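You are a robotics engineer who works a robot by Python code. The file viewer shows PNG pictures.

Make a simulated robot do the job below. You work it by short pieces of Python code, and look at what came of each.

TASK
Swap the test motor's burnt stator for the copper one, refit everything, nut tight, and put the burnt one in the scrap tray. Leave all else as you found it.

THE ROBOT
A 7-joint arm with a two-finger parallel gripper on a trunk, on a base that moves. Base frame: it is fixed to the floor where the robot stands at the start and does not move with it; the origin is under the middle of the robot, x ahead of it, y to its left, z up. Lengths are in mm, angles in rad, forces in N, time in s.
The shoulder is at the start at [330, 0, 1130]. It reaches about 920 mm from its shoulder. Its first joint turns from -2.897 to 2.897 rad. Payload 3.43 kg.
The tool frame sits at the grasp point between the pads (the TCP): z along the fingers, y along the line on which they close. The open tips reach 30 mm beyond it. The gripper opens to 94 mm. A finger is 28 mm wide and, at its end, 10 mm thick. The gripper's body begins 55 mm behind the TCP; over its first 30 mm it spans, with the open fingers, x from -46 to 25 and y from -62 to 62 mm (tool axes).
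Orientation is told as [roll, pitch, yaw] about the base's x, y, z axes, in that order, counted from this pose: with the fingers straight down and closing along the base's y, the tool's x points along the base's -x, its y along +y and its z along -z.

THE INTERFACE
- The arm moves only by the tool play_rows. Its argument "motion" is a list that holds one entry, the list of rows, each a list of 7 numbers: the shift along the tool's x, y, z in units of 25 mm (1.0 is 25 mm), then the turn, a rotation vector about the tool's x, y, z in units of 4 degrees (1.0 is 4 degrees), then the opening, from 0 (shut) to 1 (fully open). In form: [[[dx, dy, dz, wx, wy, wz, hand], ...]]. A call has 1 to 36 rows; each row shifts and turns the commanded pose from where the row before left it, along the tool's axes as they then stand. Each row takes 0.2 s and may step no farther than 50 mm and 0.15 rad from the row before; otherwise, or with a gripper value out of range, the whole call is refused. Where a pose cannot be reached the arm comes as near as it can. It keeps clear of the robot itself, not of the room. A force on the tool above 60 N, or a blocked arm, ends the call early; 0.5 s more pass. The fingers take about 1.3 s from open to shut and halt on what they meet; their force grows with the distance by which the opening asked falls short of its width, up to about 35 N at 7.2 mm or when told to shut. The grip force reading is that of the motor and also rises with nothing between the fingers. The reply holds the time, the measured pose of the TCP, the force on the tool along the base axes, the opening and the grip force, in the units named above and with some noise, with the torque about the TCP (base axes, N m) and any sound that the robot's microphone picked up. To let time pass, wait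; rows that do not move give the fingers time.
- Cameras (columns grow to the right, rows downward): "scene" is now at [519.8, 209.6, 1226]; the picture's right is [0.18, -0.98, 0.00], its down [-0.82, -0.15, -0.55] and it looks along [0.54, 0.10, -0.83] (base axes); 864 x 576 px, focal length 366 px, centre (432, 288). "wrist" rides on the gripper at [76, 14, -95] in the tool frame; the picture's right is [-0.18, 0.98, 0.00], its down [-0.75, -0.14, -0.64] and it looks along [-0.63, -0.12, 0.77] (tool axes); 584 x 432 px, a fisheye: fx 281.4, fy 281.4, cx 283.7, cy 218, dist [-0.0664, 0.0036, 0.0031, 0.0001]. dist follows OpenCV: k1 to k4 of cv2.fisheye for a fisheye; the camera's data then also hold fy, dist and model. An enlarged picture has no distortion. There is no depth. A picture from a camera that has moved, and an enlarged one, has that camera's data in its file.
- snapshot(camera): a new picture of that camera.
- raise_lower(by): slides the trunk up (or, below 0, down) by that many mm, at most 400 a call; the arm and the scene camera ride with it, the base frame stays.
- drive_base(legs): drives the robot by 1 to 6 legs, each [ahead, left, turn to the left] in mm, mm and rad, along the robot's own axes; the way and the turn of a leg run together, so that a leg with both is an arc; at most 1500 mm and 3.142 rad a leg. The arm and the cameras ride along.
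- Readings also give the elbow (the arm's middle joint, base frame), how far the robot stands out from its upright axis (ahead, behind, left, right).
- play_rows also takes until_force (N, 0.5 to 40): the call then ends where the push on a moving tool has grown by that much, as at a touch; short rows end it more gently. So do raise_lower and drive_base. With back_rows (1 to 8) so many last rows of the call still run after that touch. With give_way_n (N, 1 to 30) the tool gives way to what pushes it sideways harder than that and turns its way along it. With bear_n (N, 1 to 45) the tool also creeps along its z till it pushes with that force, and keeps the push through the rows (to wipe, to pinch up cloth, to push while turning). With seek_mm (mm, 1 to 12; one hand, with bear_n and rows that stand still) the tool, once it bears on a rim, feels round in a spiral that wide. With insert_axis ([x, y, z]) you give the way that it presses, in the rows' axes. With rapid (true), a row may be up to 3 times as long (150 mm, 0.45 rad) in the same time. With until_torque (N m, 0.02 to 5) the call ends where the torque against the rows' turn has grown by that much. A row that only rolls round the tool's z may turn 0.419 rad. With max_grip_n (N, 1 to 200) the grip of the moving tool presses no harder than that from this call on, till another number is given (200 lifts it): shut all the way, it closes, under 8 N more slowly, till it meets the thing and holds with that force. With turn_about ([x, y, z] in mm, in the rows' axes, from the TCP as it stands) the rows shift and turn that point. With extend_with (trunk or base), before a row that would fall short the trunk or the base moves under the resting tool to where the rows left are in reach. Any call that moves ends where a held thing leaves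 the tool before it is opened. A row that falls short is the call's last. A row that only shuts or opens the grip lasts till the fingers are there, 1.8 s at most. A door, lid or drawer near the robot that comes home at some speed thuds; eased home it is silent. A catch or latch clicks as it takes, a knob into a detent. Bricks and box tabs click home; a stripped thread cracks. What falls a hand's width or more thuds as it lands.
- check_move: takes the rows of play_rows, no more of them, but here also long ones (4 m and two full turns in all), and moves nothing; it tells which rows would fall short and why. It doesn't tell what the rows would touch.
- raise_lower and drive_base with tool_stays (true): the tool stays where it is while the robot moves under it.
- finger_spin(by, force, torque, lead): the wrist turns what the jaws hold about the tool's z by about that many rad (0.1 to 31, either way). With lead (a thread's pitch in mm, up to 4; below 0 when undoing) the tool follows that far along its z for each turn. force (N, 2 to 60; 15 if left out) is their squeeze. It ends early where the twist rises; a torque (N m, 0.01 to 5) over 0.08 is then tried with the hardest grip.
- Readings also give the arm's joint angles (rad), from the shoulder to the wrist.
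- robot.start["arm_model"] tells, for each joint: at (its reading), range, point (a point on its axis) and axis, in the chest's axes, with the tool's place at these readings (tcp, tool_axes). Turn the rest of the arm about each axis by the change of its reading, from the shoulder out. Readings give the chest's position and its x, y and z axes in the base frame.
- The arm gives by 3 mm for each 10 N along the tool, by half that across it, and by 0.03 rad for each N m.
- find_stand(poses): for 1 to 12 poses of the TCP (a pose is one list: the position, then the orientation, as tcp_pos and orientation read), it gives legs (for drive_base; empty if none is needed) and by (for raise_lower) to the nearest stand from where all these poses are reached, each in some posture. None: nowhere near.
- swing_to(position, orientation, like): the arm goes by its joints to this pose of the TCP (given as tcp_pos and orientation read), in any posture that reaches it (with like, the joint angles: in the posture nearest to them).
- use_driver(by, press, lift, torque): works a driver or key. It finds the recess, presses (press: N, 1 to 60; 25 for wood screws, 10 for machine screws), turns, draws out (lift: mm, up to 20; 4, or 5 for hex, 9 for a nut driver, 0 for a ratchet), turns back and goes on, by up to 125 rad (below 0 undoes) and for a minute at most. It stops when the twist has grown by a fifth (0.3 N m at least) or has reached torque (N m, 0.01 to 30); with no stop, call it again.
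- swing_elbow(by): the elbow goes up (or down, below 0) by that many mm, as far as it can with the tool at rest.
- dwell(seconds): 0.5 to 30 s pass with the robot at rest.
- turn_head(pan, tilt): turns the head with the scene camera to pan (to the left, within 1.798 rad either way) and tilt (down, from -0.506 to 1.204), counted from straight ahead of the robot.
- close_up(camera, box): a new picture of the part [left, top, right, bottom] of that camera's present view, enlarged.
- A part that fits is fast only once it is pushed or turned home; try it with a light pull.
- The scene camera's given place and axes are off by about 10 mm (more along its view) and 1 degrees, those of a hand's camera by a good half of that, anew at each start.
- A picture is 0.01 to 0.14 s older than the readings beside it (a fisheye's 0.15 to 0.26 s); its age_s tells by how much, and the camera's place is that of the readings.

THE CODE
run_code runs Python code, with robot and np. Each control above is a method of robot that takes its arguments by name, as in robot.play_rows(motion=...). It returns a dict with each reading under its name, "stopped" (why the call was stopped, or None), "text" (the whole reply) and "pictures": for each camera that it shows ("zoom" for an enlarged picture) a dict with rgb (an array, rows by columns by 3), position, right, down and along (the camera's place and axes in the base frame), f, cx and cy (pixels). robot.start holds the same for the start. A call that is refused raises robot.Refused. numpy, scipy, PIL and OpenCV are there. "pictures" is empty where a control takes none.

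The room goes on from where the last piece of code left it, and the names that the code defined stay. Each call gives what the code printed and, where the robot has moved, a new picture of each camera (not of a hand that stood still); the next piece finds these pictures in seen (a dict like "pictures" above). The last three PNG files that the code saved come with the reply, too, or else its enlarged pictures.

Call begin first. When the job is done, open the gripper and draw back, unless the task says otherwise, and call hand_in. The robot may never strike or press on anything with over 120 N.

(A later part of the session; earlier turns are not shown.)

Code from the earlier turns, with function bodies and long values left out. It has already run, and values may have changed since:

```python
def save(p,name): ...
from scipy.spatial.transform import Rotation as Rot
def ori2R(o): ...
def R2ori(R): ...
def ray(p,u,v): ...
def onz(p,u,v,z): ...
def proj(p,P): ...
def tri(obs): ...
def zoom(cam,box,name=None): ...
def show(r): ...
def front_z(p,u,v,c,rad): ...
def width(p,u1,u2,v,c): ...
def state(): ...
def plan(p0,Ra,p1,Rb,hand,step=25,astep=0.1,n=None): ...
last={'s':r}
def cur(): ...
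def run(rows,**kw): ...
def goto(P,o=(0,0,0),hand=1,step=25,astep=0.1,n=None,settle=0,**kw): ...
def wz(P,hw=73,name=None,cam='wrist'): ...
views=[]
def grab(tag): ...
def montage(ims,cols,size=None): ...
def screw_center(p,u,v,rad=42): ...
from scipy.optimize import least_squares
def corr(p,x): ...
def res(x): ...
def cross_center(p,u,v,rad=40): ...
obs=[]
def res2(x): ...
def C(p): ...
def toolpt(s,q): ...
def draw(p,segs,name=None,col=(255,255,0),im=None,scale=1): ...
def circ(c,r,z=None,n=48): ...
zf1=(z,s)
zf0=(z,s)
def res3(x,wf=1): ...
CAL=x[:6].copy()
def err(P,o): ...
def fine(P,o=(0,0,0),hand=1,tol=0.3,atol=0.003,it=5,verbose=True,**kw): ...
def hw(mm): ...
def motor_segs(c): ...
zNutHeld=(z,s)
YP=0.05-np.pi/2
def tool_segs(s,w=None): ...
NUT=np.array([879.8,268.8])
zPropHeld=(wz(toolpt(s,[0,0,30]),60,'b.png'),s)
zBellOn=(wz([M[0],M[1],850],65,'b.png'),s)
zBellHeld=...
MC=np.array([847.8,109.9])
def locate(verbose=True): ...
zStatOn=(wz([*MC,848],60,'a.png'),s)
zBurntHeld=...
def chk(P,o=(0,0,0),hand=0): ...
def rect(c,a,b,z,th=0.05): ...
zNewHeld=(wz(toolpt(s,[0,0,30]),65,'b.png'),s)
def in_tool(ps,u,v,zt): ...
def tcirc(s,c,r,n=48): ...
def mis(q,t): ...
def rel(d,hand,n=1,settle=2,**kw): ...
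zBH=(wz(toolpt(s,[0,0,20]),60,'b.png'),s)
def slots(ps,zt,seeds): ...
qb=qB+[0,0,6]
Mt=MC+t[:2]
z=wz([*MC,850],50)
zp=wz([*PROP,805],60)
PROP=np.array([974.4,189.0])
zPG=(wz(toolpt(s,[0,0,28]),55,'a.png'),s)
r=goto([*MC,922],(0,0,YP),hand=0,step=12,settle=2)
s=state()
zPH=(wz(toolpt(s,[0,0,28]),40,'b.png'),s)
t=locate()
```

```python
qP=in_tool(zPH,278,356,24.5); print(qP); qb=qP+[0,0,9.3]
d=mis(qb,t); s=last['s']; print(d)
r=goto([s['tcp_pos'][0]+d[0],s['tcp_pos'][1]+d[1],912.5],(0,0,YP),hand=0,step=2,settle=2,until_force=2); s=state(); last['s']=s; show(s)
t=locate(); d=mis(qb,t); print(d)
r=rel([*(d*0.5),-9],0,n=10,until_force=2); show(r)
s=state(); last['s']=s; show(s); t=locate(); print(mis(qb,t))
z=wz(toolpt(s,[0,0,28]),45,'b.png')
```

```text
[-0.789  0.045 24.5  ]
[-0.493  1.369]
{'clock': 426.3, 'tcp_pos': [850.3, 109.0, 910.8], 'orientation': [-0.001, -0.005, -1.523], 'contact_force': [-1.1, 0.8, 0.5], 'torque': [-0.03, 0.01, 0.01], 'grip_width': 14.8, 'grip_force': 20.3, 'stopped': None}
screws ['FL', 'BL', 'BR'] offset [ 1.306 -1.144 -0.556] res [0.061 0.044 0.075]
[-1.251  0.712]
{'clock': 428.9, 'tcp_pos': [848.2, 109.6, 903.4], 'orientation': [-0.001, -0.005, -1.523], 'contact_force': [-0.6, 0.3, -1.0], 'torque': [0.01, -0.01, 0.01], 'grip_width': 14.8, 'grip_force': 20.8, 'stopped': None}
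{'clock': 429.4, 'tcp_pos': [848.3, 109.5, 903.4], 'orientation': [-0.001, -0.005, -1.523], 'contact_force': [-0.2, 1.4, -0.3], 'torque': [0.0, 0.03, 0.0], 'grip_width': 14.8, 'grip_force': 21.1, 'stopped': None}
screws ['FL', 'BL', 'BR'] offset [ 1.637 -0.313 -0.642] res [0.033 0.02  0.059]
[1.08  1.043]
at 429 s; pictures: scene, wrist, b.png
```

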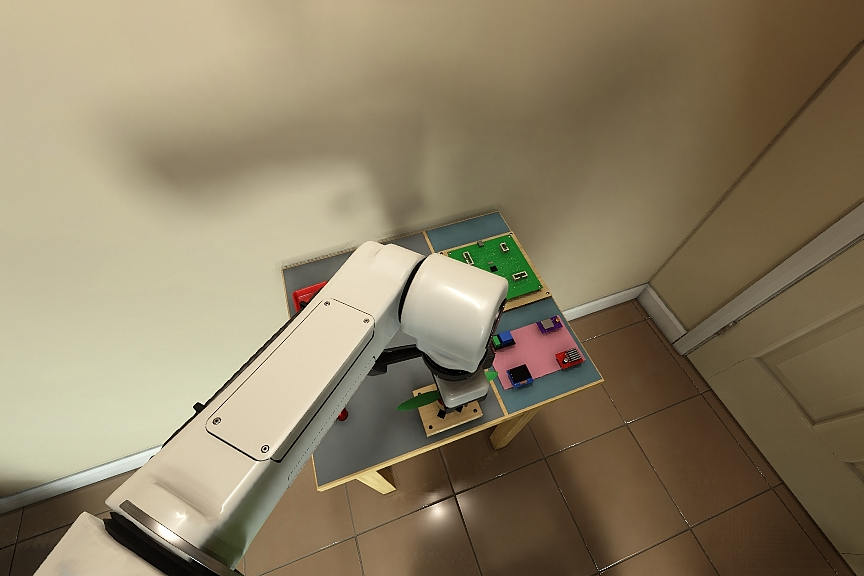

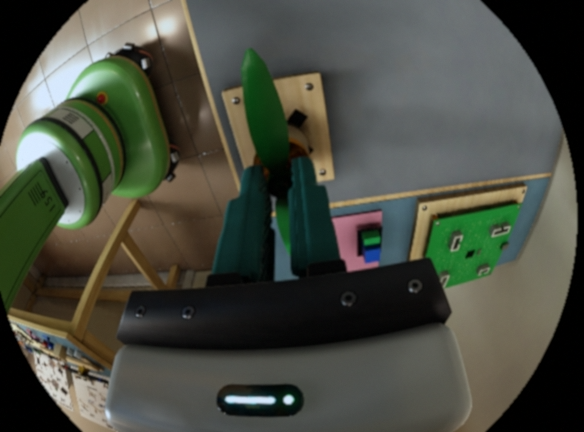

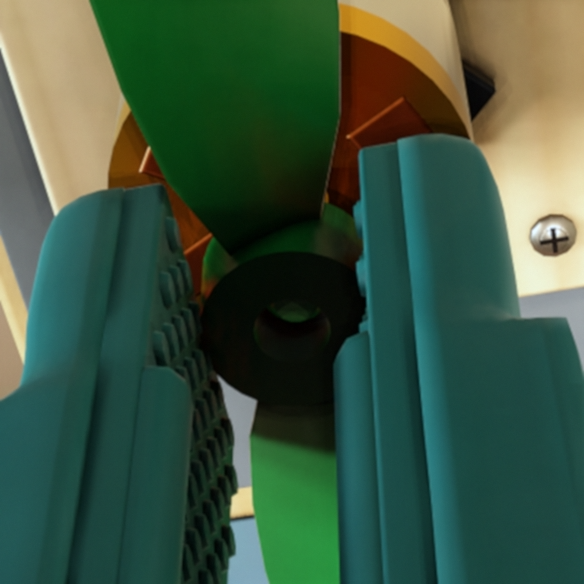

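```python
r=rel([0.3,0.3,-18],0,n=18,until_force=4); show(r)
s=state(); last['s']=s; show(s)
z=wz(toolpt(s,[0,0,28]),50,'a.png')
```

```text
{'clock': 433.0, 'tcp_pos': [850.1, 109.1, 889.9], 'orientation': [-0.001, -0.005, -1.523], 'contact_force': [0.1, 0.6, 0.8], 'torque': [-0.02, 0.01, 0.0], 'grip_width': 14.8, 'grip_force': 20.4, 'stopped': "stopped in row 15: the force on the tool changed by as much as was asked; the commanded pose now lies on the row's line, as far along as the tool got"}
{'clock': 433.5, 'tcp_pos': [850.2, 109.1, 889.9], 'orientation': [-0.001, -0.005, -1.523], 'contact_force': [-0.9, 0.8, 2.1], 'torque': [-0.03, -0.01, 0.01], 'grip_width': 14.8, 'grip_force': 21.1, 'stopped': None}
at 433 s; pictures: scene, wrist, a.png
```

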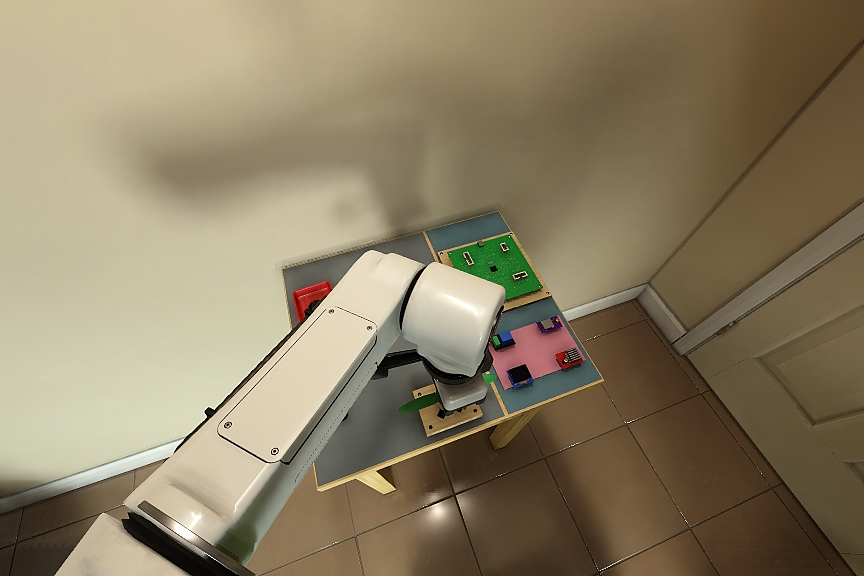

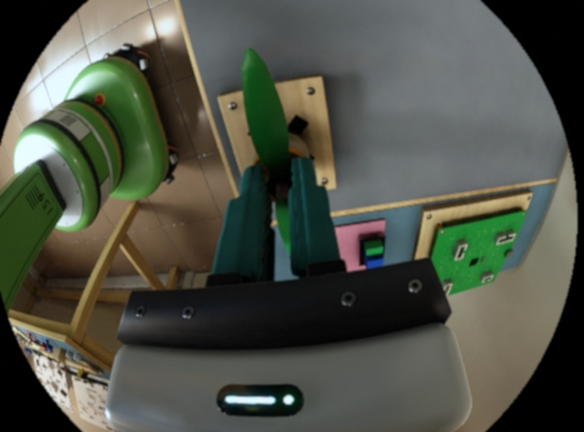

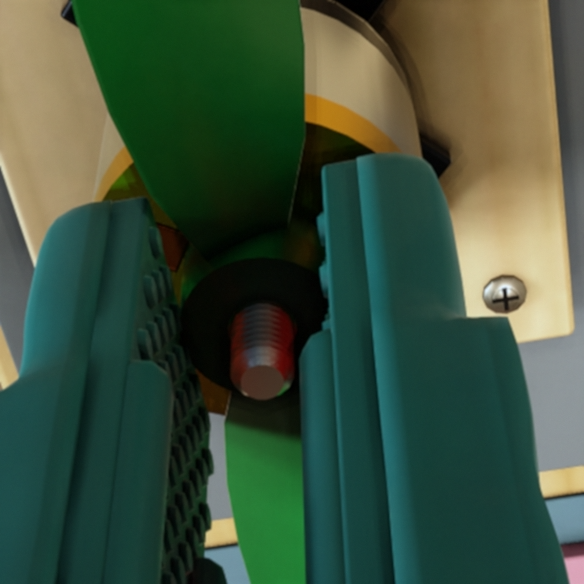

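```python
r=run([[0,0,0,0,0,0,hw(32)]]*2); show(r)
r=goto([*MC,925],(0,0,YP),hand=hw(32),step=6,settle=1); show(r)
r=goto([*NUT,925],(0,0,0),hand=hw(32),step=15,astep=0.12)
r=goto([*NUT,866],(0,0,0),hand=hw(32),step=10,settle=2); s=state(); last['s']=s; show(s)
zn=wz([*NUT,812],45)
draw(C(zn),[circ(NUT,9.2,800),circ(NUT,9.2,812.5),circ(NUT,1,827)],'b.png',col=(0,255,255),scale=1.5);
```

```text
{'clock': 434.4, 'tcp_pos': [850.3, 109.3, 889.6], 'orientation': [-0.001, -0.005, -1.523], 'contact_force': [0.0, -0.4, 0.2], 'torque': [0.01, -0.01, 0.02], 'grip_width': 32.1, 'grip_force': 0.0, 'stopped': None}
{'clock': 436.3, 'tcp_pos': [846.1, 110.4, 928.0], 'orientation': [0.003, 0.006, -1.524], 'contact_force': [-0.2, 0.0, 0.4], 'torque': [-0.01, 0.0, 0.02], 'grip_width': 32.1, 'grip_force': 0.0, 'stopped': None}
{'clock': 441.6, 'tcp_pos': [879.6, 268.5, 867.5], 'orientation': [0.0, -0.004, 0.0], 'contact_force': [-0.4, -0.2, -0.4], 'torque': [0.01, -0.03, 0.01], 'grip_width': 32.1, 'grip_force': 0.0, 'stopped': None}
at 442 s; pictures: scene, wrist, b.png
```

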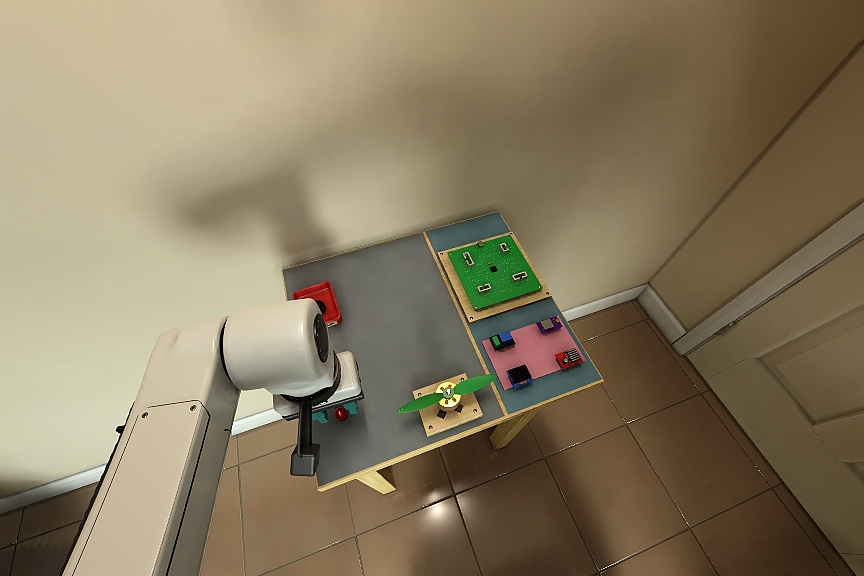

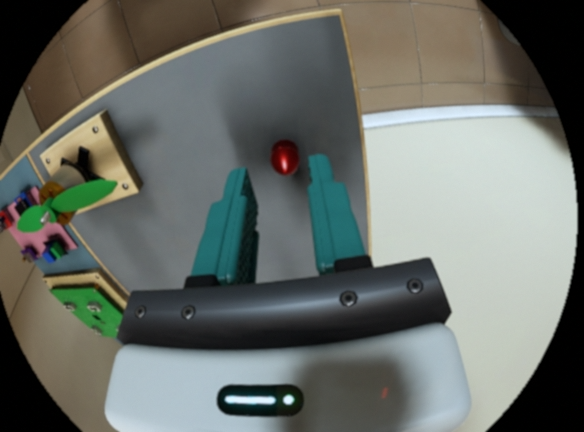

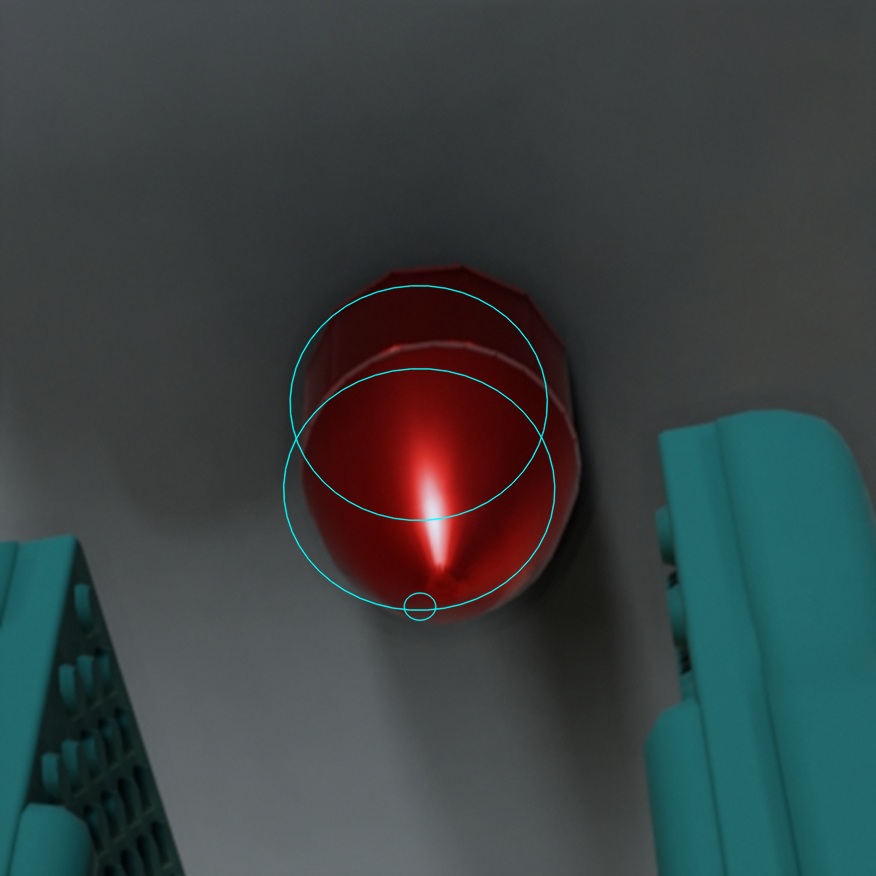

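```python
NUT=np.array([879.3,270.0])
r=goto([*NUT,833.5],hand=hw(32),step=3,settle=2,until_force=3); s=state(); last['s']=s; show(s)
def nut_segs(s,q): return [tcirc(s,q,9.3),tcirc(s,q-[0,0,12.3],9.3),tcirc(s,q-[0,0,27],1)]
zn=(wz(toolpt(s,[0,0,20]),45),s)
draw(C(zn[0]),nut_segs(s,np.array([0,0,s['tcp_pos'][2]-800])),'b.png',col=(0,255,255),scale=1.5);
```

```text
{'clock': 445.1, 'tcp_pos': [879.3, 268.7, 832.5], 'orientation': [0.004, 0.004, 0.001], 'contact_force': [0.5, 0.0, 0.4], 'torque': [0.0, -0.01, 0.01], 'grip_width': 32.1, 'grip_force': 0.0, 'stopped': None}
at 445 s; pictures: scene, wrist, b.png
```

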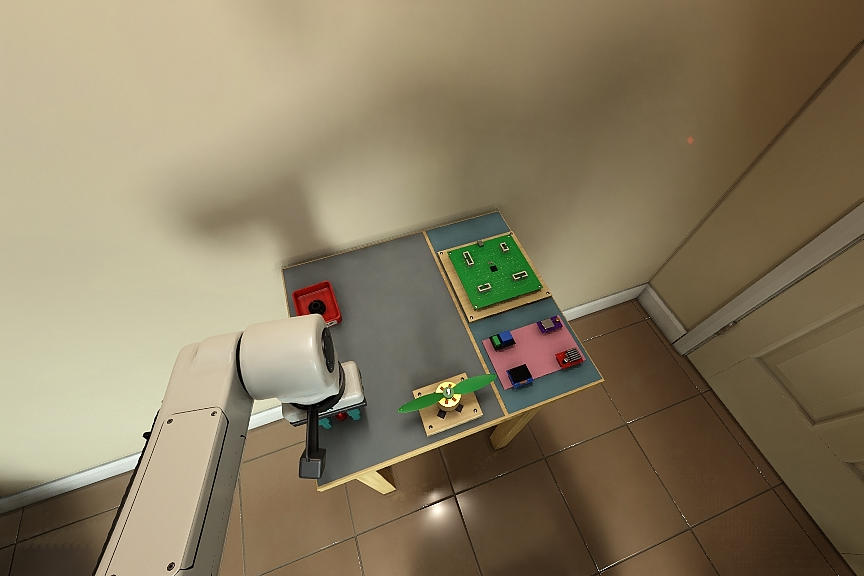

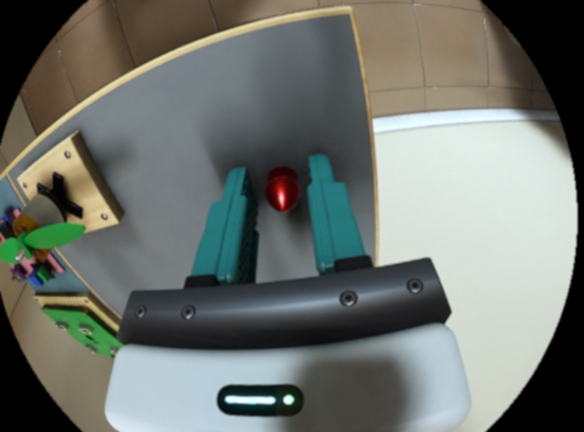

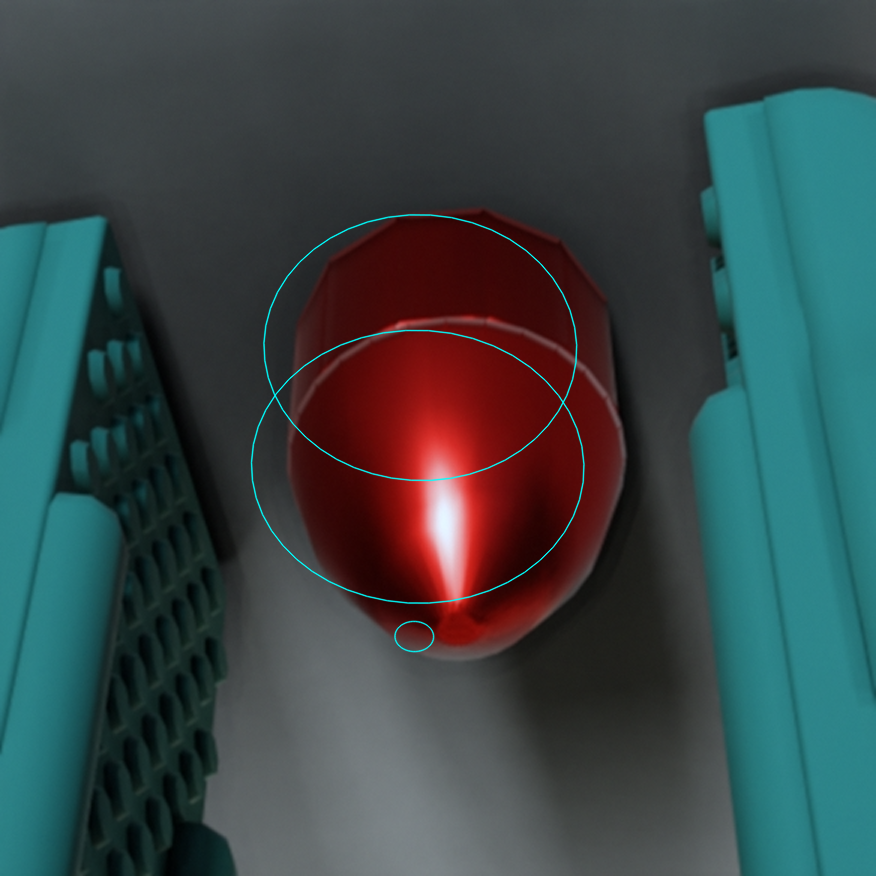

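```python
r=rel([0,1.4,0],hw(32)); show(r)
r=run([[0,0,0,0,0,0,0]],max_grip_n=20); s=state(); last['s']=s; show(s); nut_grip2=s
zn=(wz(toolpt(s,[0,0,20]),45),s)
draw(C(zn[0]),nut_segs(s,np.array([0,0,s['tcp_pos'][2]-800])),'a.png',col=(0,255,255),scale=1.5);
r=goto([*s['tcp_pos'][:2],930],hand=0,step=8); show(r)
r=goto([*MC,922],hand=0,step=12,settle=2); s=state(); last['s']=s; show(s)
zNH=(wz(toolpt(s,[0,0,22]),45),s)
draw(C(zNH[0]),nut_segs(s,np.array([0,0,nut_grip2['tcp_pos'][2]-800])),'b.png',col=(0,255,255),scale=1.5);
t=locate()
```

```text
{'clock': 445.8, 'tcp_pos': [881.1, 270.3, 833.0], 'orientation': [0.006, 0.004, 0.001], 'contact_force': [-0.2, -0.7, 0.4], 'torque': [0.02, -0.01, -0.03], 'grip_width': 32.1, 'grip_force': 0.0, 'stopped': None}
{'clock': 448.3, 'tcp_pos': [879.7, 271.2, 833.4], 'orientation': [0.004, 0.004, 0.001], 'contact_force': [-0.9, 0.1, 0.8], 'torque': [0.03, -0.01, 0.01], 'grip_width': 17.5, 'grip_force': 20.1, 'stopped': None}
{'clock': 451.5, 'tcp_pos': [879.5, 271.2, 928.4], 'orientation': [0.001, -0.005, 0.002], 'contact_force': [0.1, -0.6, -0.2], 'torque': [0.0, -0.02, -0.02], 'grip_width': 17.5, 'grip_force': 20.3, 'stopped': None}
{'clock': 455.3, 'tcp_pos': [847.6, 110.3, 923.3], 'orientation': [-0.006, -0.002, 0.001], 'contact_force': [0.3, 0.5, 0.0], 'torque': [0.02, -0.02, 0.02], 'grip_width': 17.5, 'grip_force': 20.8, 'stopped': None}
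screws ['FL', 'FR'] offset [ 0.144 -0.335 -0.336] res [0.029 0.028]
at 455 s; pictures: scene, wrist, a.png, b.png
```

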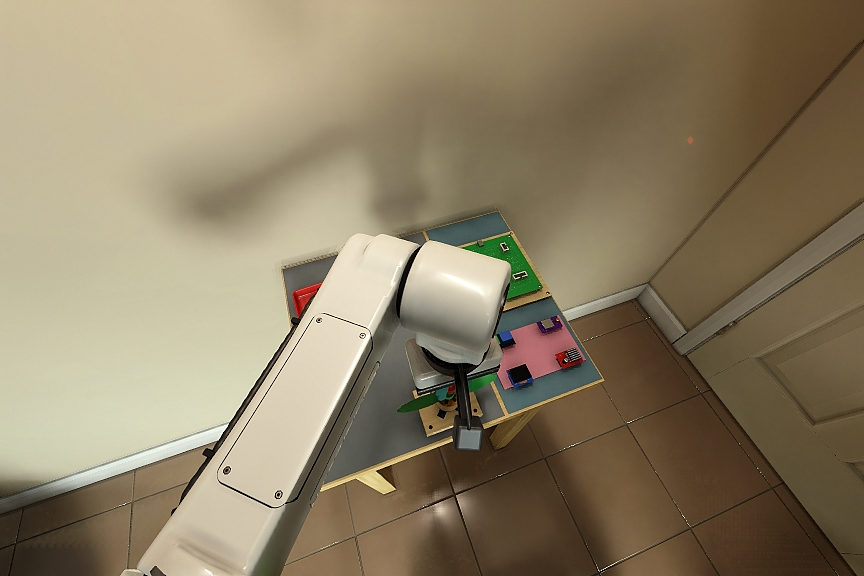

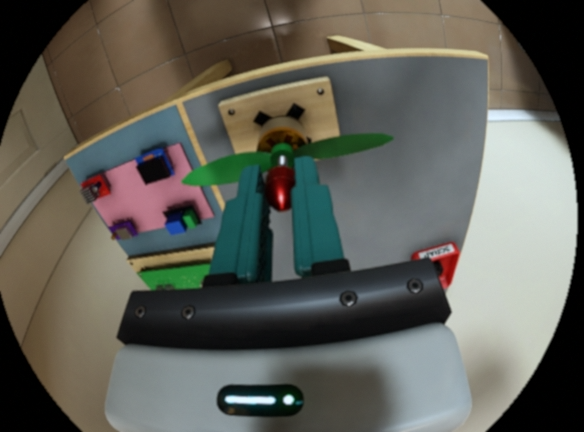

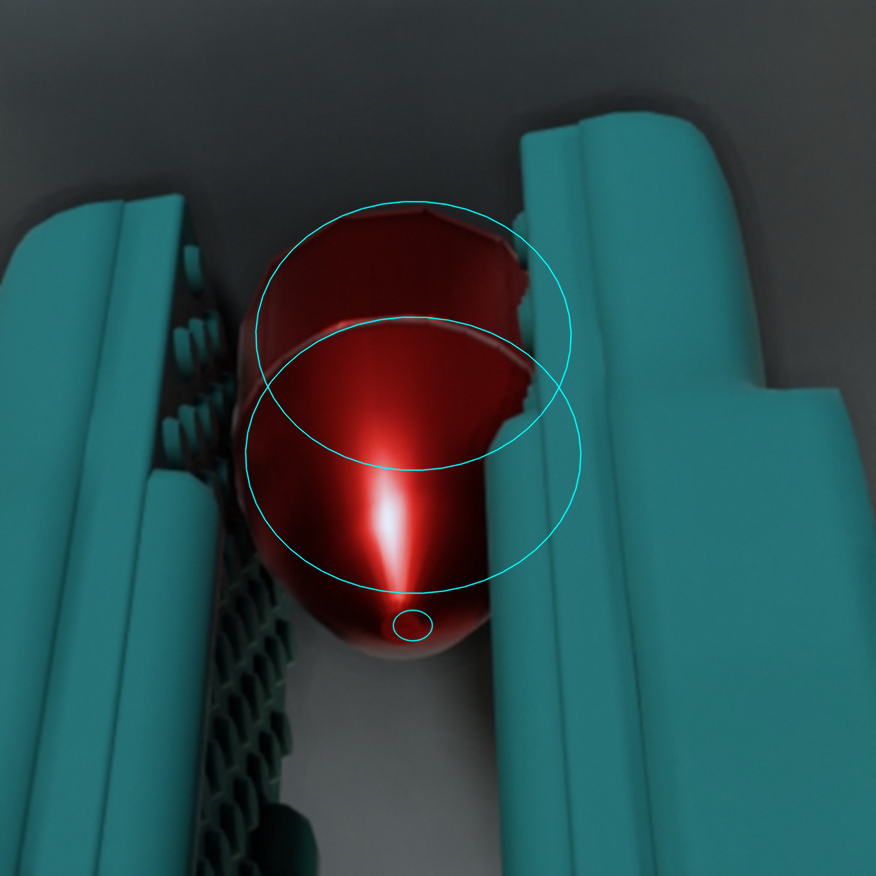

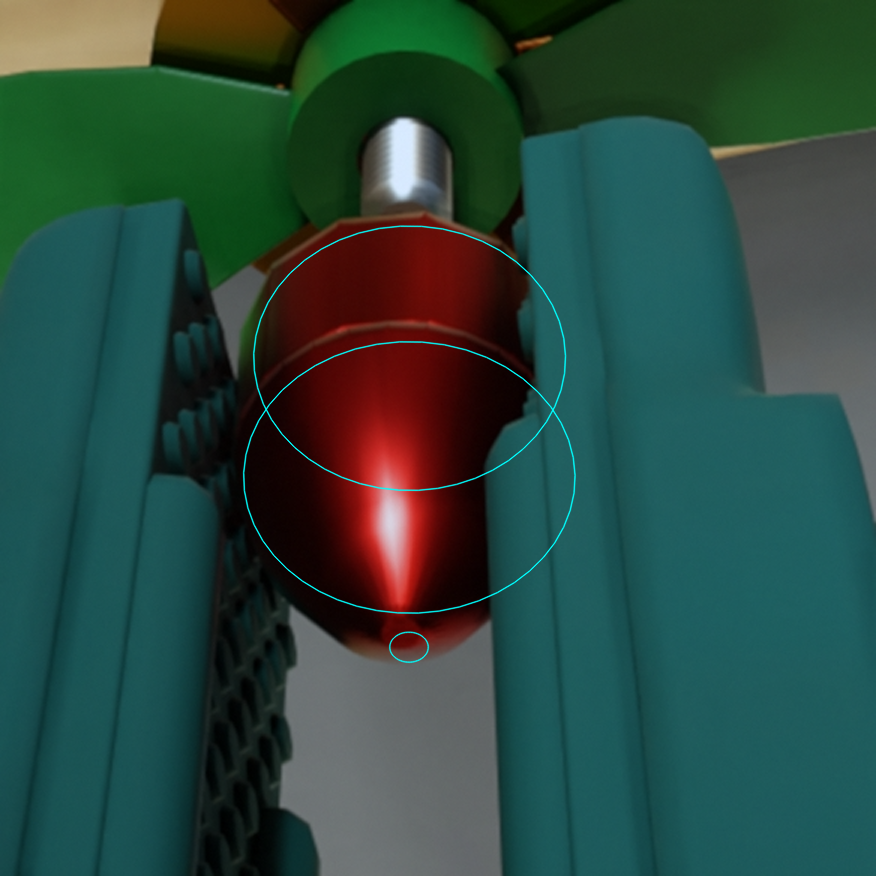

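```python
def cam_in_tool(p,s):
    R=ori2R(s['orientation']); Rc=np.stack([p['right'],p['down'],p['along']],1)
    return R.T@(np.array(p['position'])-np.array(s['tcp_pos'])), R.T@Rc
L=[(v['z'],v['s']) for v in views]+[zf1,zf0,zNutHeld,zPropHeld,zBellOn,zBellHeld,zStatOn,zBurntHeld,zNewHeld,zBH,zPG,zPH,zn,zNH]
E=[cam_in_tool(*a) for a in L]
Rm=Rot.from_matrix(np.array([e[1] for e in E])).mean(); pm=np.mean([e[0] for e in E],0)
for e in E: print(e[0]-pm,(Rot.from_matrix(e[1])*Rm.inv()).as_rotvec())
print(pm)
```

```text
[1.207 0.45  0.004] [ 0.001 -0.002  0.002]
[-0.898  1.288  0.085] [-0.002  0.     0.004]
[-0.442  2.016  0.667] [-0.001  0.002  0.001]
[-0.77   0.829 -0.526] [ 0.003  0.002 -0.001]
[ 0.341 -0.609  0.082] [0.    0.001 0.   ]
[-1.264 -0.496 -0.217] [-0.001  0.     0.   ]
[ 0.977 -1.417 -0.192] [-0.003  0.001 -0.002]
[-1.485 -0.422  0.377] [ 0.001  0.001 -0.   ]
[ 0.146  2.507 -0.938] [0.001 0.    0.001]
[-0.373 -0.075 -0.672] [-0.    -0.    -0.001]
[ 0.01   1.312 -2.185] [0.002 0.    0.001]
[-0.95   0.387 -0.409] [-0.     0.    -0.004]
[-0.154 -0.516 -1.409] [-0.002  0.    -0.   ]
[ 1.357  0.077 -0.726] [ 0.003 -0.001  0.002]
[ 0.655 -0.125 -0.23 ] [ 0.002  0.    -0.   ]
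[-1.496  1.134  0.031] [ 0.001  0.002 -0.   ]
[ 1.003 -2.587  0.205] [-0.    -0.002 -0.001]
[-0.707 -0.159  1.233] [-0.001 -0.    -0.   ]
[ 1.208 -1.845 -0.063] [-0.001 -0.001 -0.001]
[-0.26   1.73   1.532] [-0.     0.001 -0.   ]
[ 0.419 -0.675  1.008] [ 0.001  0.001 -0.001]
[ 1.177 -0.406 -0.424] [-0.001 -0.003 -0.   ]
[ 0.73  -0.78   0.913] [-0.001 -0.001  0.001]
[-0.338 -0.193  0.933] [-0.001  0.     0.001]
[-1.472 -0.242 -0.039] [-0.001  0.    -0.   ]
[-0.229 -0.723  0.829] [ 0.001 -0.     0.001]
[ 1.608 -0.458  0.132] [ 0.    -0.002 -0.001]
[ 76.49   14.072 -94.172]
at 455 s; pictures: none, as the robot has not moved
```

```python
def attach(p,s,pm_=None):
    R=ori2R(s['orientation']); q=dict(p)
    q['position']=np.array(s['tcp_pos'])+R@pm; q['right'],q['down'],q['along']=(R@Rm.as_matrix()).T
    return q
obs_old=obs
obs=[(k,i,attach(p,views[i]['s']),u,v) for k,i,p,u,v in obs_old]
zf=attach(zf1[0],zf1[1])
for wf in (0,1):
    x0=np.concatenate([CAL,[*MC,813.8],[0.05],np.zeros(3*len(views))])
    s3=least_squares(res3,x0,args=(wf,)); x=s3.x
    print(np.degrees(x[:3]),x[3:6],x[6:10],s3.cost, res3(x,1)[-3:]*0.2)
    print(x[10:].reshape(-1,3).T)
print(CAL)
```

```text
[-0.195  0.187  0.119] [  0.465   0.082 -10.435] [848.767 109.735 814.197   0.052] 28.518957116651805 [ 0.327  1.454 -0.01 ]
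[[ 1.159 -0.194  0.383 -0.284  0.479 -0.15   0.181 -0.437 -0.254 -0.319 -0.036 -0.392 -0.136]
 [-0.283 -0.773  0.299  0.49  -0.962  0.011  0.835  0.654 -0.411  0.355 -1.393  0.453  0.726]
 [ 0.13  -0.053  0.699 -0.083  0.215  0.209  0.261  0.03   0.152  0.03  -0.353 -0.34  -0.498]]
[-0.338  0.179  0.114] [  0.522  -1.461 -10.294] [848.387 109.817 813.414   0.052] 35.649489228456126 [ 0.081  0.374 -0.012]
[[ 1.073 -0.226  0.601 -0.38   0.565  0.277  0.093 -0.535 -0.368 -0.636  0.129 -0.353 -0.24 ]
 [-0.269 -1.067 -0.253  0.507 -0.672  0.428  0.854  0.976 -0.707  0.361 -1.35   0.441  0.751]
 [ 0.047 -0.132  0.735 -0.196  0.183  0.266  0.206 -0.004  0.071  0.189 -0.597 -0.488 -0.667]]
[ -0.004  -0.001   0.002   1.436  -1.127 -10.366]
at 455 s; pictures: none, as the robot has not moved
```

```python
CAL=x[:6].copy()
def pose_of(p):
    Rc=np.stack([p['right'],p['down'],p['along']],1); R=Rc@Rm.as_matrix().T
    U,_,Vt=np.linalg.svd(R); R=U@Vt
    return {'tcp_pos':np.array(p['position'])-R@pm,'orientation':R2ori(R)}
def mis2(q,verbose=True):
    t=locate(verbose); sp=pose_of(robot.snapshot(camera='wrist')['pictures']['wrist'])
    P=toolpt(sp,q)
    return np.array([*(MC+t[:2]-P[:2]),P[2]-t[2]])   # xy to go, true height of the point
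ps=(zNH[0],pose_of(zNH[0]))
qt=in_tool(ps,403/1.5,635/1.5,33.4-27); print(qt); qN=qt+[0,0,27]
draw(C(ps[0]),nut_segs(ps[1],qN),'a.png',col=(0,255,255),scale=1.5)
d=mis2(qN); print(d)
r=rel([d[0],d[1],877-d[2]],0,n=6,until_force=2); show(r)
d=mis2(qN); print(d)
r=rel([d[0]*0.6,d[1]*0.6,-11],0,n=12,until_force=3); show(r)
s=state(); last['s']=s; show(s); d=mis2(qN); print(d)
z=wz(toolpt(s,[0,0,28]),50,'b.png')
```

```text
[-0.441  0.008  6.4  ]
screws ['FL', 'FR'] offset [ 0.307 -0.344 -0.569] res [0.106 0.096]
[  1.383  -0.159 890.465]
{'clock': 457.1, 'tcp_pos': [848.8, 110.0, 909.8], 'orientation': [-0.006, -0.002, 0.001], 'contact_force': [0.5, 0.6, 0.4], 'torque': [0.01, 0.03, -0.03], 'grip_width': 17.5, 'grip_force': 20.1, 'stopped': None}
screws ['FL', 'FR'] offset [ 0.402  0.466 -1.03 ] res [0.04  0.039]
[ -0.291  -0.243 877.59 ]
{'clock': 459.8, 'tcp_pos': [848.3, 109.5, 902.4], 'orientation': [-0.006, -0.002, 0.001], 'contact_force': [-1.9, 0.6, 0.6], 'torque': [0.03, 0.02, 0.02], 'grip_width': 17.4, 'grip_force': 20.2, 'stopped': "stopped in row 11: the force on the tool changed by as much as was asked; the commanded pose now lies on the row's line, as far along as the tool got"}
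{'clock': 460.3, 'tcp_pos': [848.3, 109.5, 902.4], 'orientation': [-0.006, -0.002, 0.001], 'contact_force': [-2.7, 0.5, 0.7], 'torque': [0.0, 0.02, 0.0], 'grip_width': 17.4, 'grip_force': 19.8, 'stopped': None}
screws ['FL', 'FR'] offset [ 0.23   1.006 -1.147] res [0.04  0.039]
[ -0.097  -0.118 869.735]
at 460 s; pictures: scene, wrist, a.png, b.png
```

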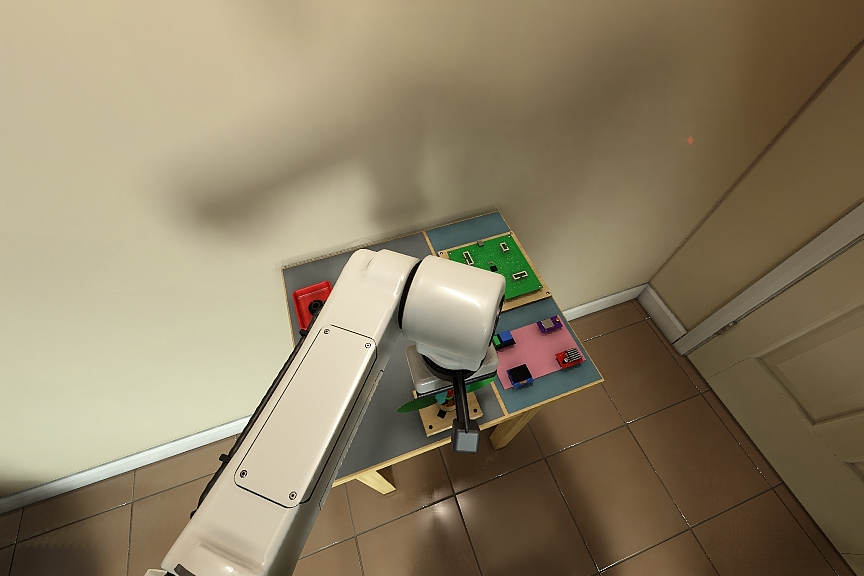

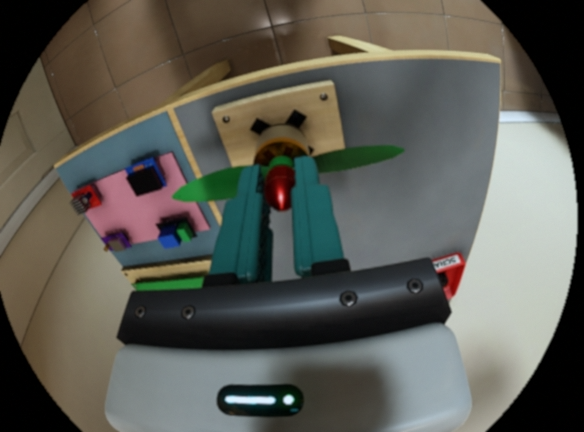

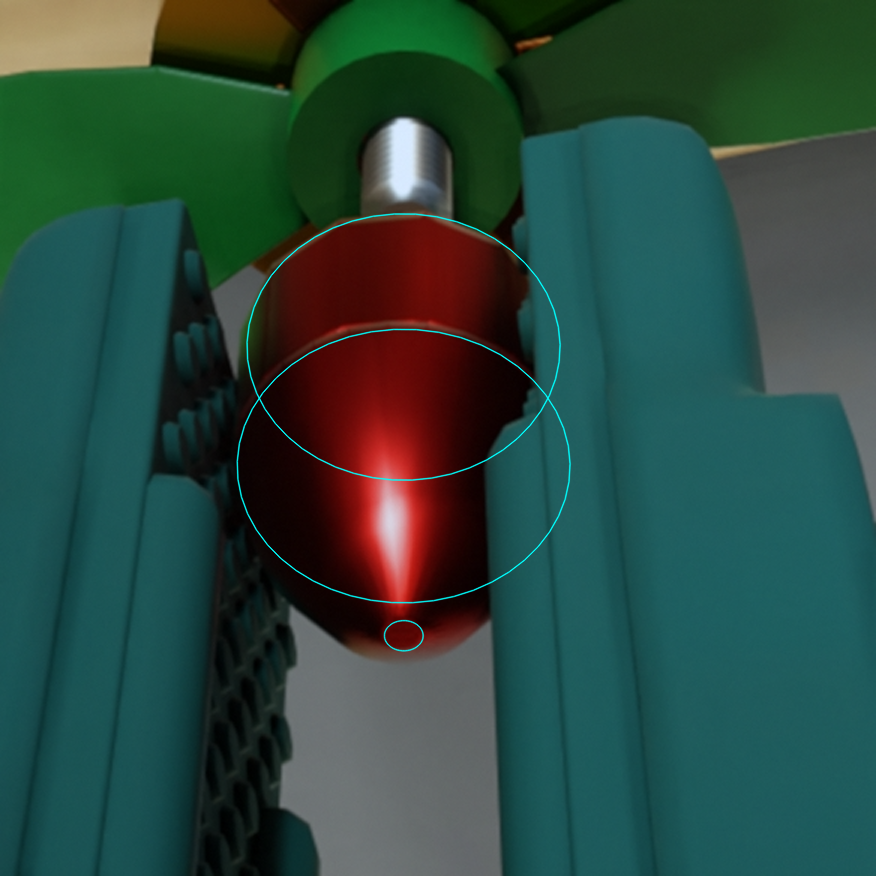

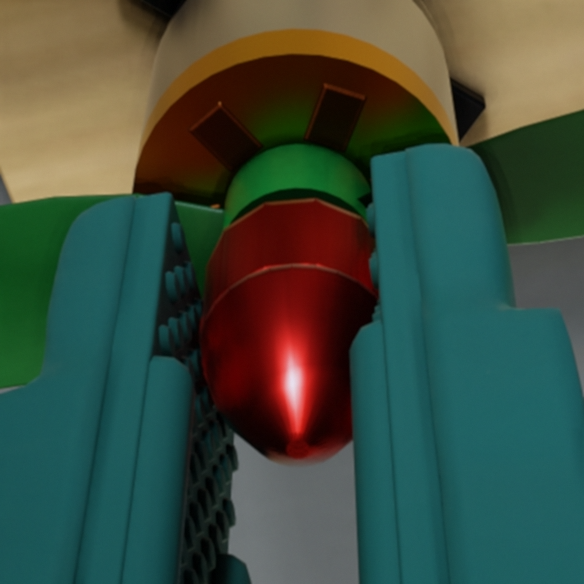

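```python
r=run([[0,0,0,0,0,-2.5,0]]*9+[[0,0,0,0,0,0,0]]*2,bear_n=3); show(r)
r=run([[0,0,0,0,0,2.5,0]]*24+[[0,0,0,0,0,0,0]]*2,bear_n=4,until_torque=0.2); print(r['text'])
s=state(); last['s']=s; show(s); d=mis2(qN); print(d)
z=wz(toolpt(s,[0,0,28]),50,'b.png')
```

```text
{'clock': 462.7, 'tcp_pos': [848.2, 111.2, 902.7], 'orientation': [0.0, 0.007, 1.573], 'contact_force': [0.7, -1.1, 3.5], 'torque': [0.0, 0.03, -0.04], 'grip_width': 17.4, 'grip_force': 18.9, 'stopped': None}
clock: 468.1
tcp_pos: [848.0, 109.2, 899.9]
orientation: [0.005, -0.005, -2.621]
contact_force: [-2.2, -2.9, 4.0]
mean force: [-2.02, -2.31, 3.27]
torque: [0.0, 0.06, 0.02]
grip_width: 17.6
grip_force: 18.3
joint angles: [-1.314, 1.48, 2.051, 2.019, -1.271, -1.182, 1.831]
elbow: [655.9, 345.7, 1238.2]
joints allow a turn about the tool's z of: [0.0, -5.411]
trunk travel left (down, up): [-485.0, 125.0]
robot x, y, heading: [204.3, 1.0, -0.001]
stands out: [748.0, 450.0, 420.0, 290.0]
chest position: [529.9, -1.9, 1289.4]
chest axes: [[1.0, -0.003, 0.0], [0.003, 1.0, 0.0], [0.0, 0.0, 1.0]]
head pan, tilt: [-0.302, 1.0]
stops so far: 1
{'clock': 468.6, 'tcp_pos': [848.0, 109.2, 899.9], 'orientation': [0.006, -0.005, -2.619], 'contact_force': [-1.8, -3.4, 3.4], 'torque': [0.03, 0.01, 0.0], 'grip_width': 17.6, 'grip_force': 19.1, 'stopped': None}
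screws ['BL', 'BR'] offset [ 0.627  0.381 -0.434] res [0.065 0.067]
[  0.854   0.844 867.523]
at 469 s; pictures: scene, wrist, b.png
```

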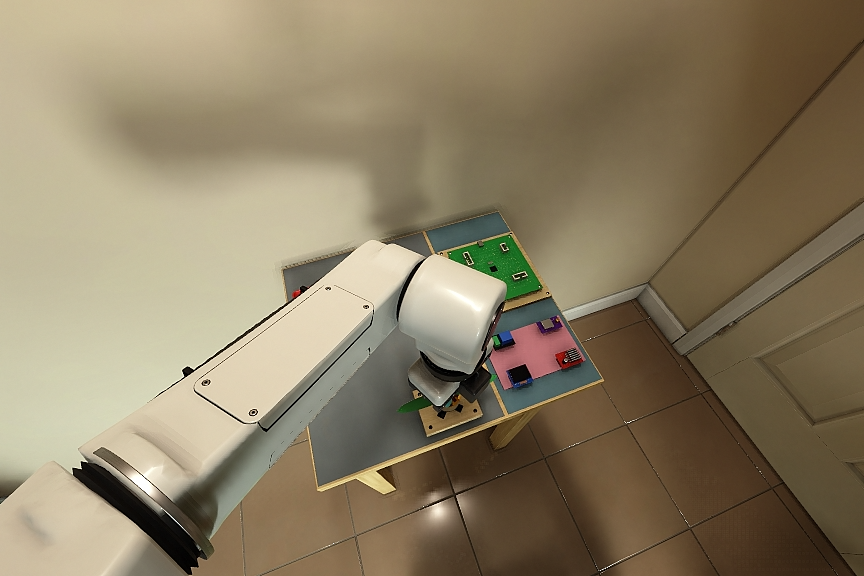

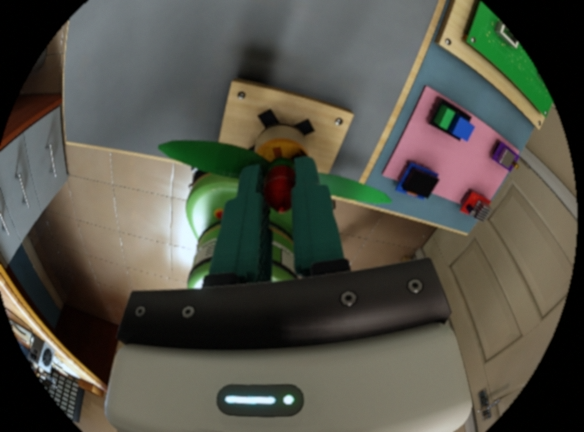

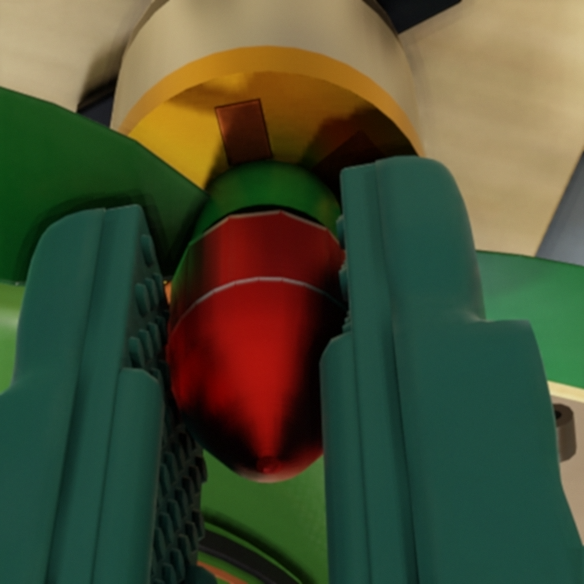

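```python
r=run([[0,0,-0.5/25,0,0,0,0]]*8+[[0,0,0,0,0,0,0]]*2,until_force=6); show(r)
s=state(); last['s']=s; show(s); print(s['text'].split('\n')[4]); d=mis2(qN); print(d)
z=wz(toolpt(s,[0,0,28]),50,'b.png')
```

```text
{'clock': 470.8, 'tcp_pos': [848.0, 109.2, 900.0], 'orientation': [0.008, -0.007, -2.622], 'contact_force': [-0.6, -1.2, 0.6], 'torque': [-0.03, 0.02, -0.02], 'grip_width': 17.6, 'grip_force': 18.4, 'stopped': "stopped in row 8: the force on the tool changed by as much as was asked; the commanded pose now lies on the row's line, as far along as the tool got"}
{'clock': 471.3, 'tcp_pos': [848.0, 109.1, 900.0], 'orientation': [0.006, -0.004, -2.622], 'contact_force': [-0.7, -2.4, 0.6], 'torque': [-0.08, 0.04, 0.02], 'grip_width': 17.6, 'grip_force': 18.8, 'stopped': None}
mean force: [-1.07, -2.01, 0.92]
screws ['BL', 'BR'] offset [-0.414 -0.477 -0.577] res [0.04  0.043]
[  0.731   0.726 867.501]
at 471 s; pictures: scene, wrist, b.png
```

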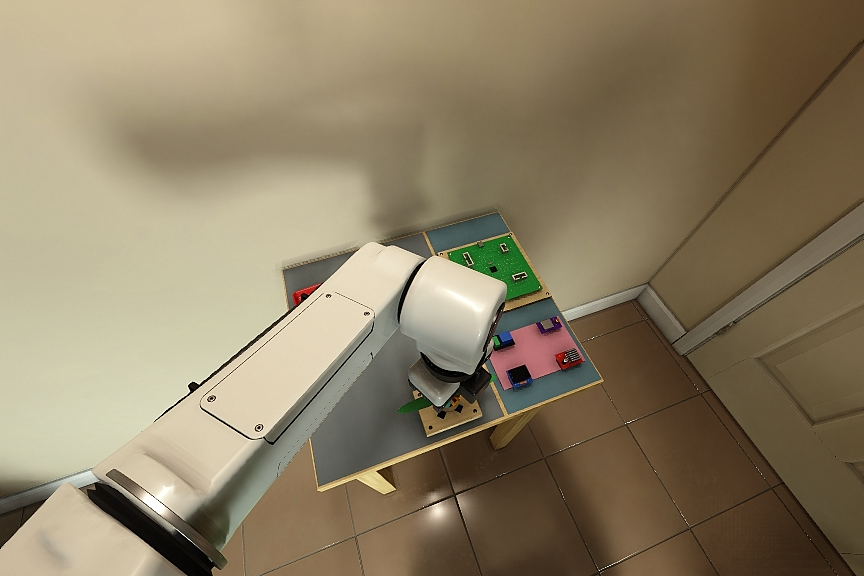

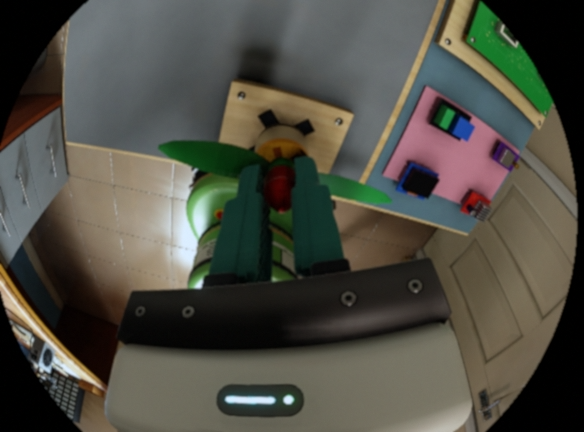

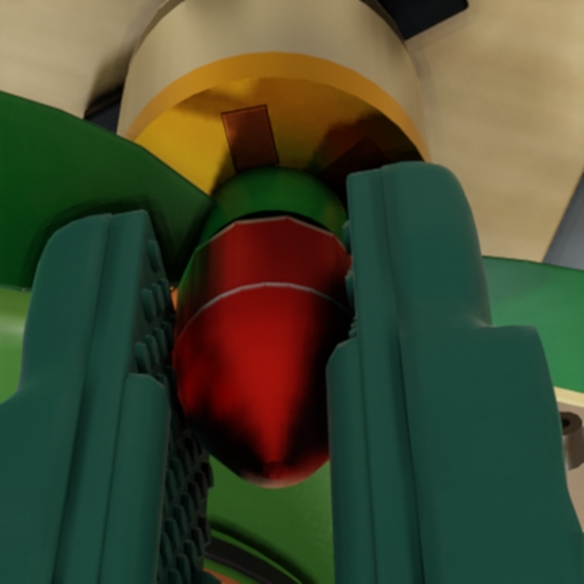

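```python
r=run([[0,0,0,0,0,0,hw(32)]]*2); show(r)
r=goto([848.2,109.9,902.5],(0,0,-0.8),hand=hw(32),astep=0.14); 
r=goto([848.2,109.9,902.5],(0,0,1.0),hand=hw(32),astep=0.14,settle=2); show(r)
q0=np.array([0,0,30.])
d=mis2(q0); print(d)
if np.hypot(d[0],d[1])>0.7:
    r=rel([d[0]*.6,d[1]*.6,0],hw(32)); show(r); d=mis2(q0); print(d)
z=wz(toolpt(last['s'],[0,0,28]),50,'a.png')
r=robot.finger_spin(by=15.0,force=18,lead=1.0); last['s']=r; print(r['text'])
d=mis2(q0); print(d)
z=wz(toolpt(last['s'],[0,0,28]),50,'b.png')
```

```text
{'clock': 472.5, 'tcp_pos': [848.2, 109.4, 899.6], 'orientation': [0.006, -0.004, -2.622], 'contact_force': [0.1, -0.3, -0.1], 'torque': [0.02, -0.02, -0.02], 'grip_width': 32.4, 'grip_force': 0.1, 'stopped': None}
{'clock': 478.8, 'tcp_pos': [849.6, 110.5, 902.6], 'orientation': [0.007, -0.002, 0.999], 'contact_force': [1.0, -0.3, -0.6], 'torque': [0.02, -0.03, -0.01], 'grip_width': 32.4, 'grip_force': 0.0, 'stopped': None}
screws ['FL', 'FR'] offset [ 0.182  0.511 -0.382] res [0.139 0.206]
[ -0.264  -1.62  872.307]
{'clock': 479.5, 'tcp_pos': [848.9, 110.8, 901.7], 'orientation': [0.007, -0.001, 0.994], 'contact_force': [-0.9, 0.0, 0.1], 'torque': [0.02, 0.02, 0.0], 'grip_width': 32.4, 'grip_force': 0.0, 'stopped': None}
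screws ['FL', 'FR'] offset [ 0.407  0.261 -2.019] res [0.107 0.114]
[ -0.46   -0.3   872.101]
clock: 526.6
tcp_pos: [848.2, 110.5, 899.7]
orientation: [0.001, 0.011, -1.445]
contact_force: [0.3, 0.0, 0.2]
mean force: [0.1, 0.74, -0.51]
torque: [-0.02, 0.04, 0.04]
grip_width: 29.2
grip_force: 0.1
joint angles: [-1.463, 1.159, 1.838, 2.035, -1.073, -1.541, 0.806]
elbow: [604.6, 327.6, 1136.6]
trunk travel left (down, up): [-487.0, 123.0]
robot x, y, heading: [204.3, 1.0, -0.001]
stands out: [731.0, 450.0, 413.0, 290.0]
chest position: [532.2, -0.7, 1292.9]
chest axes: [[1.0, -0.0029, -0.0002], [0.0029, 1.0, -0.0001], [0.0002, 0.0001, 1.0]]
head pan, tilt: [-0.302, 1.0]
stops so far: 1
fingers rolled: 14.992
strokes: 6
screws ['FL', 'BL'] offset [-0.452 -0.443 -0.147] res [0.072 0.074]
[ -0.368  -0.548 869.955]
at 527 s; pictures: scene, wrist, a.png, b.png
```

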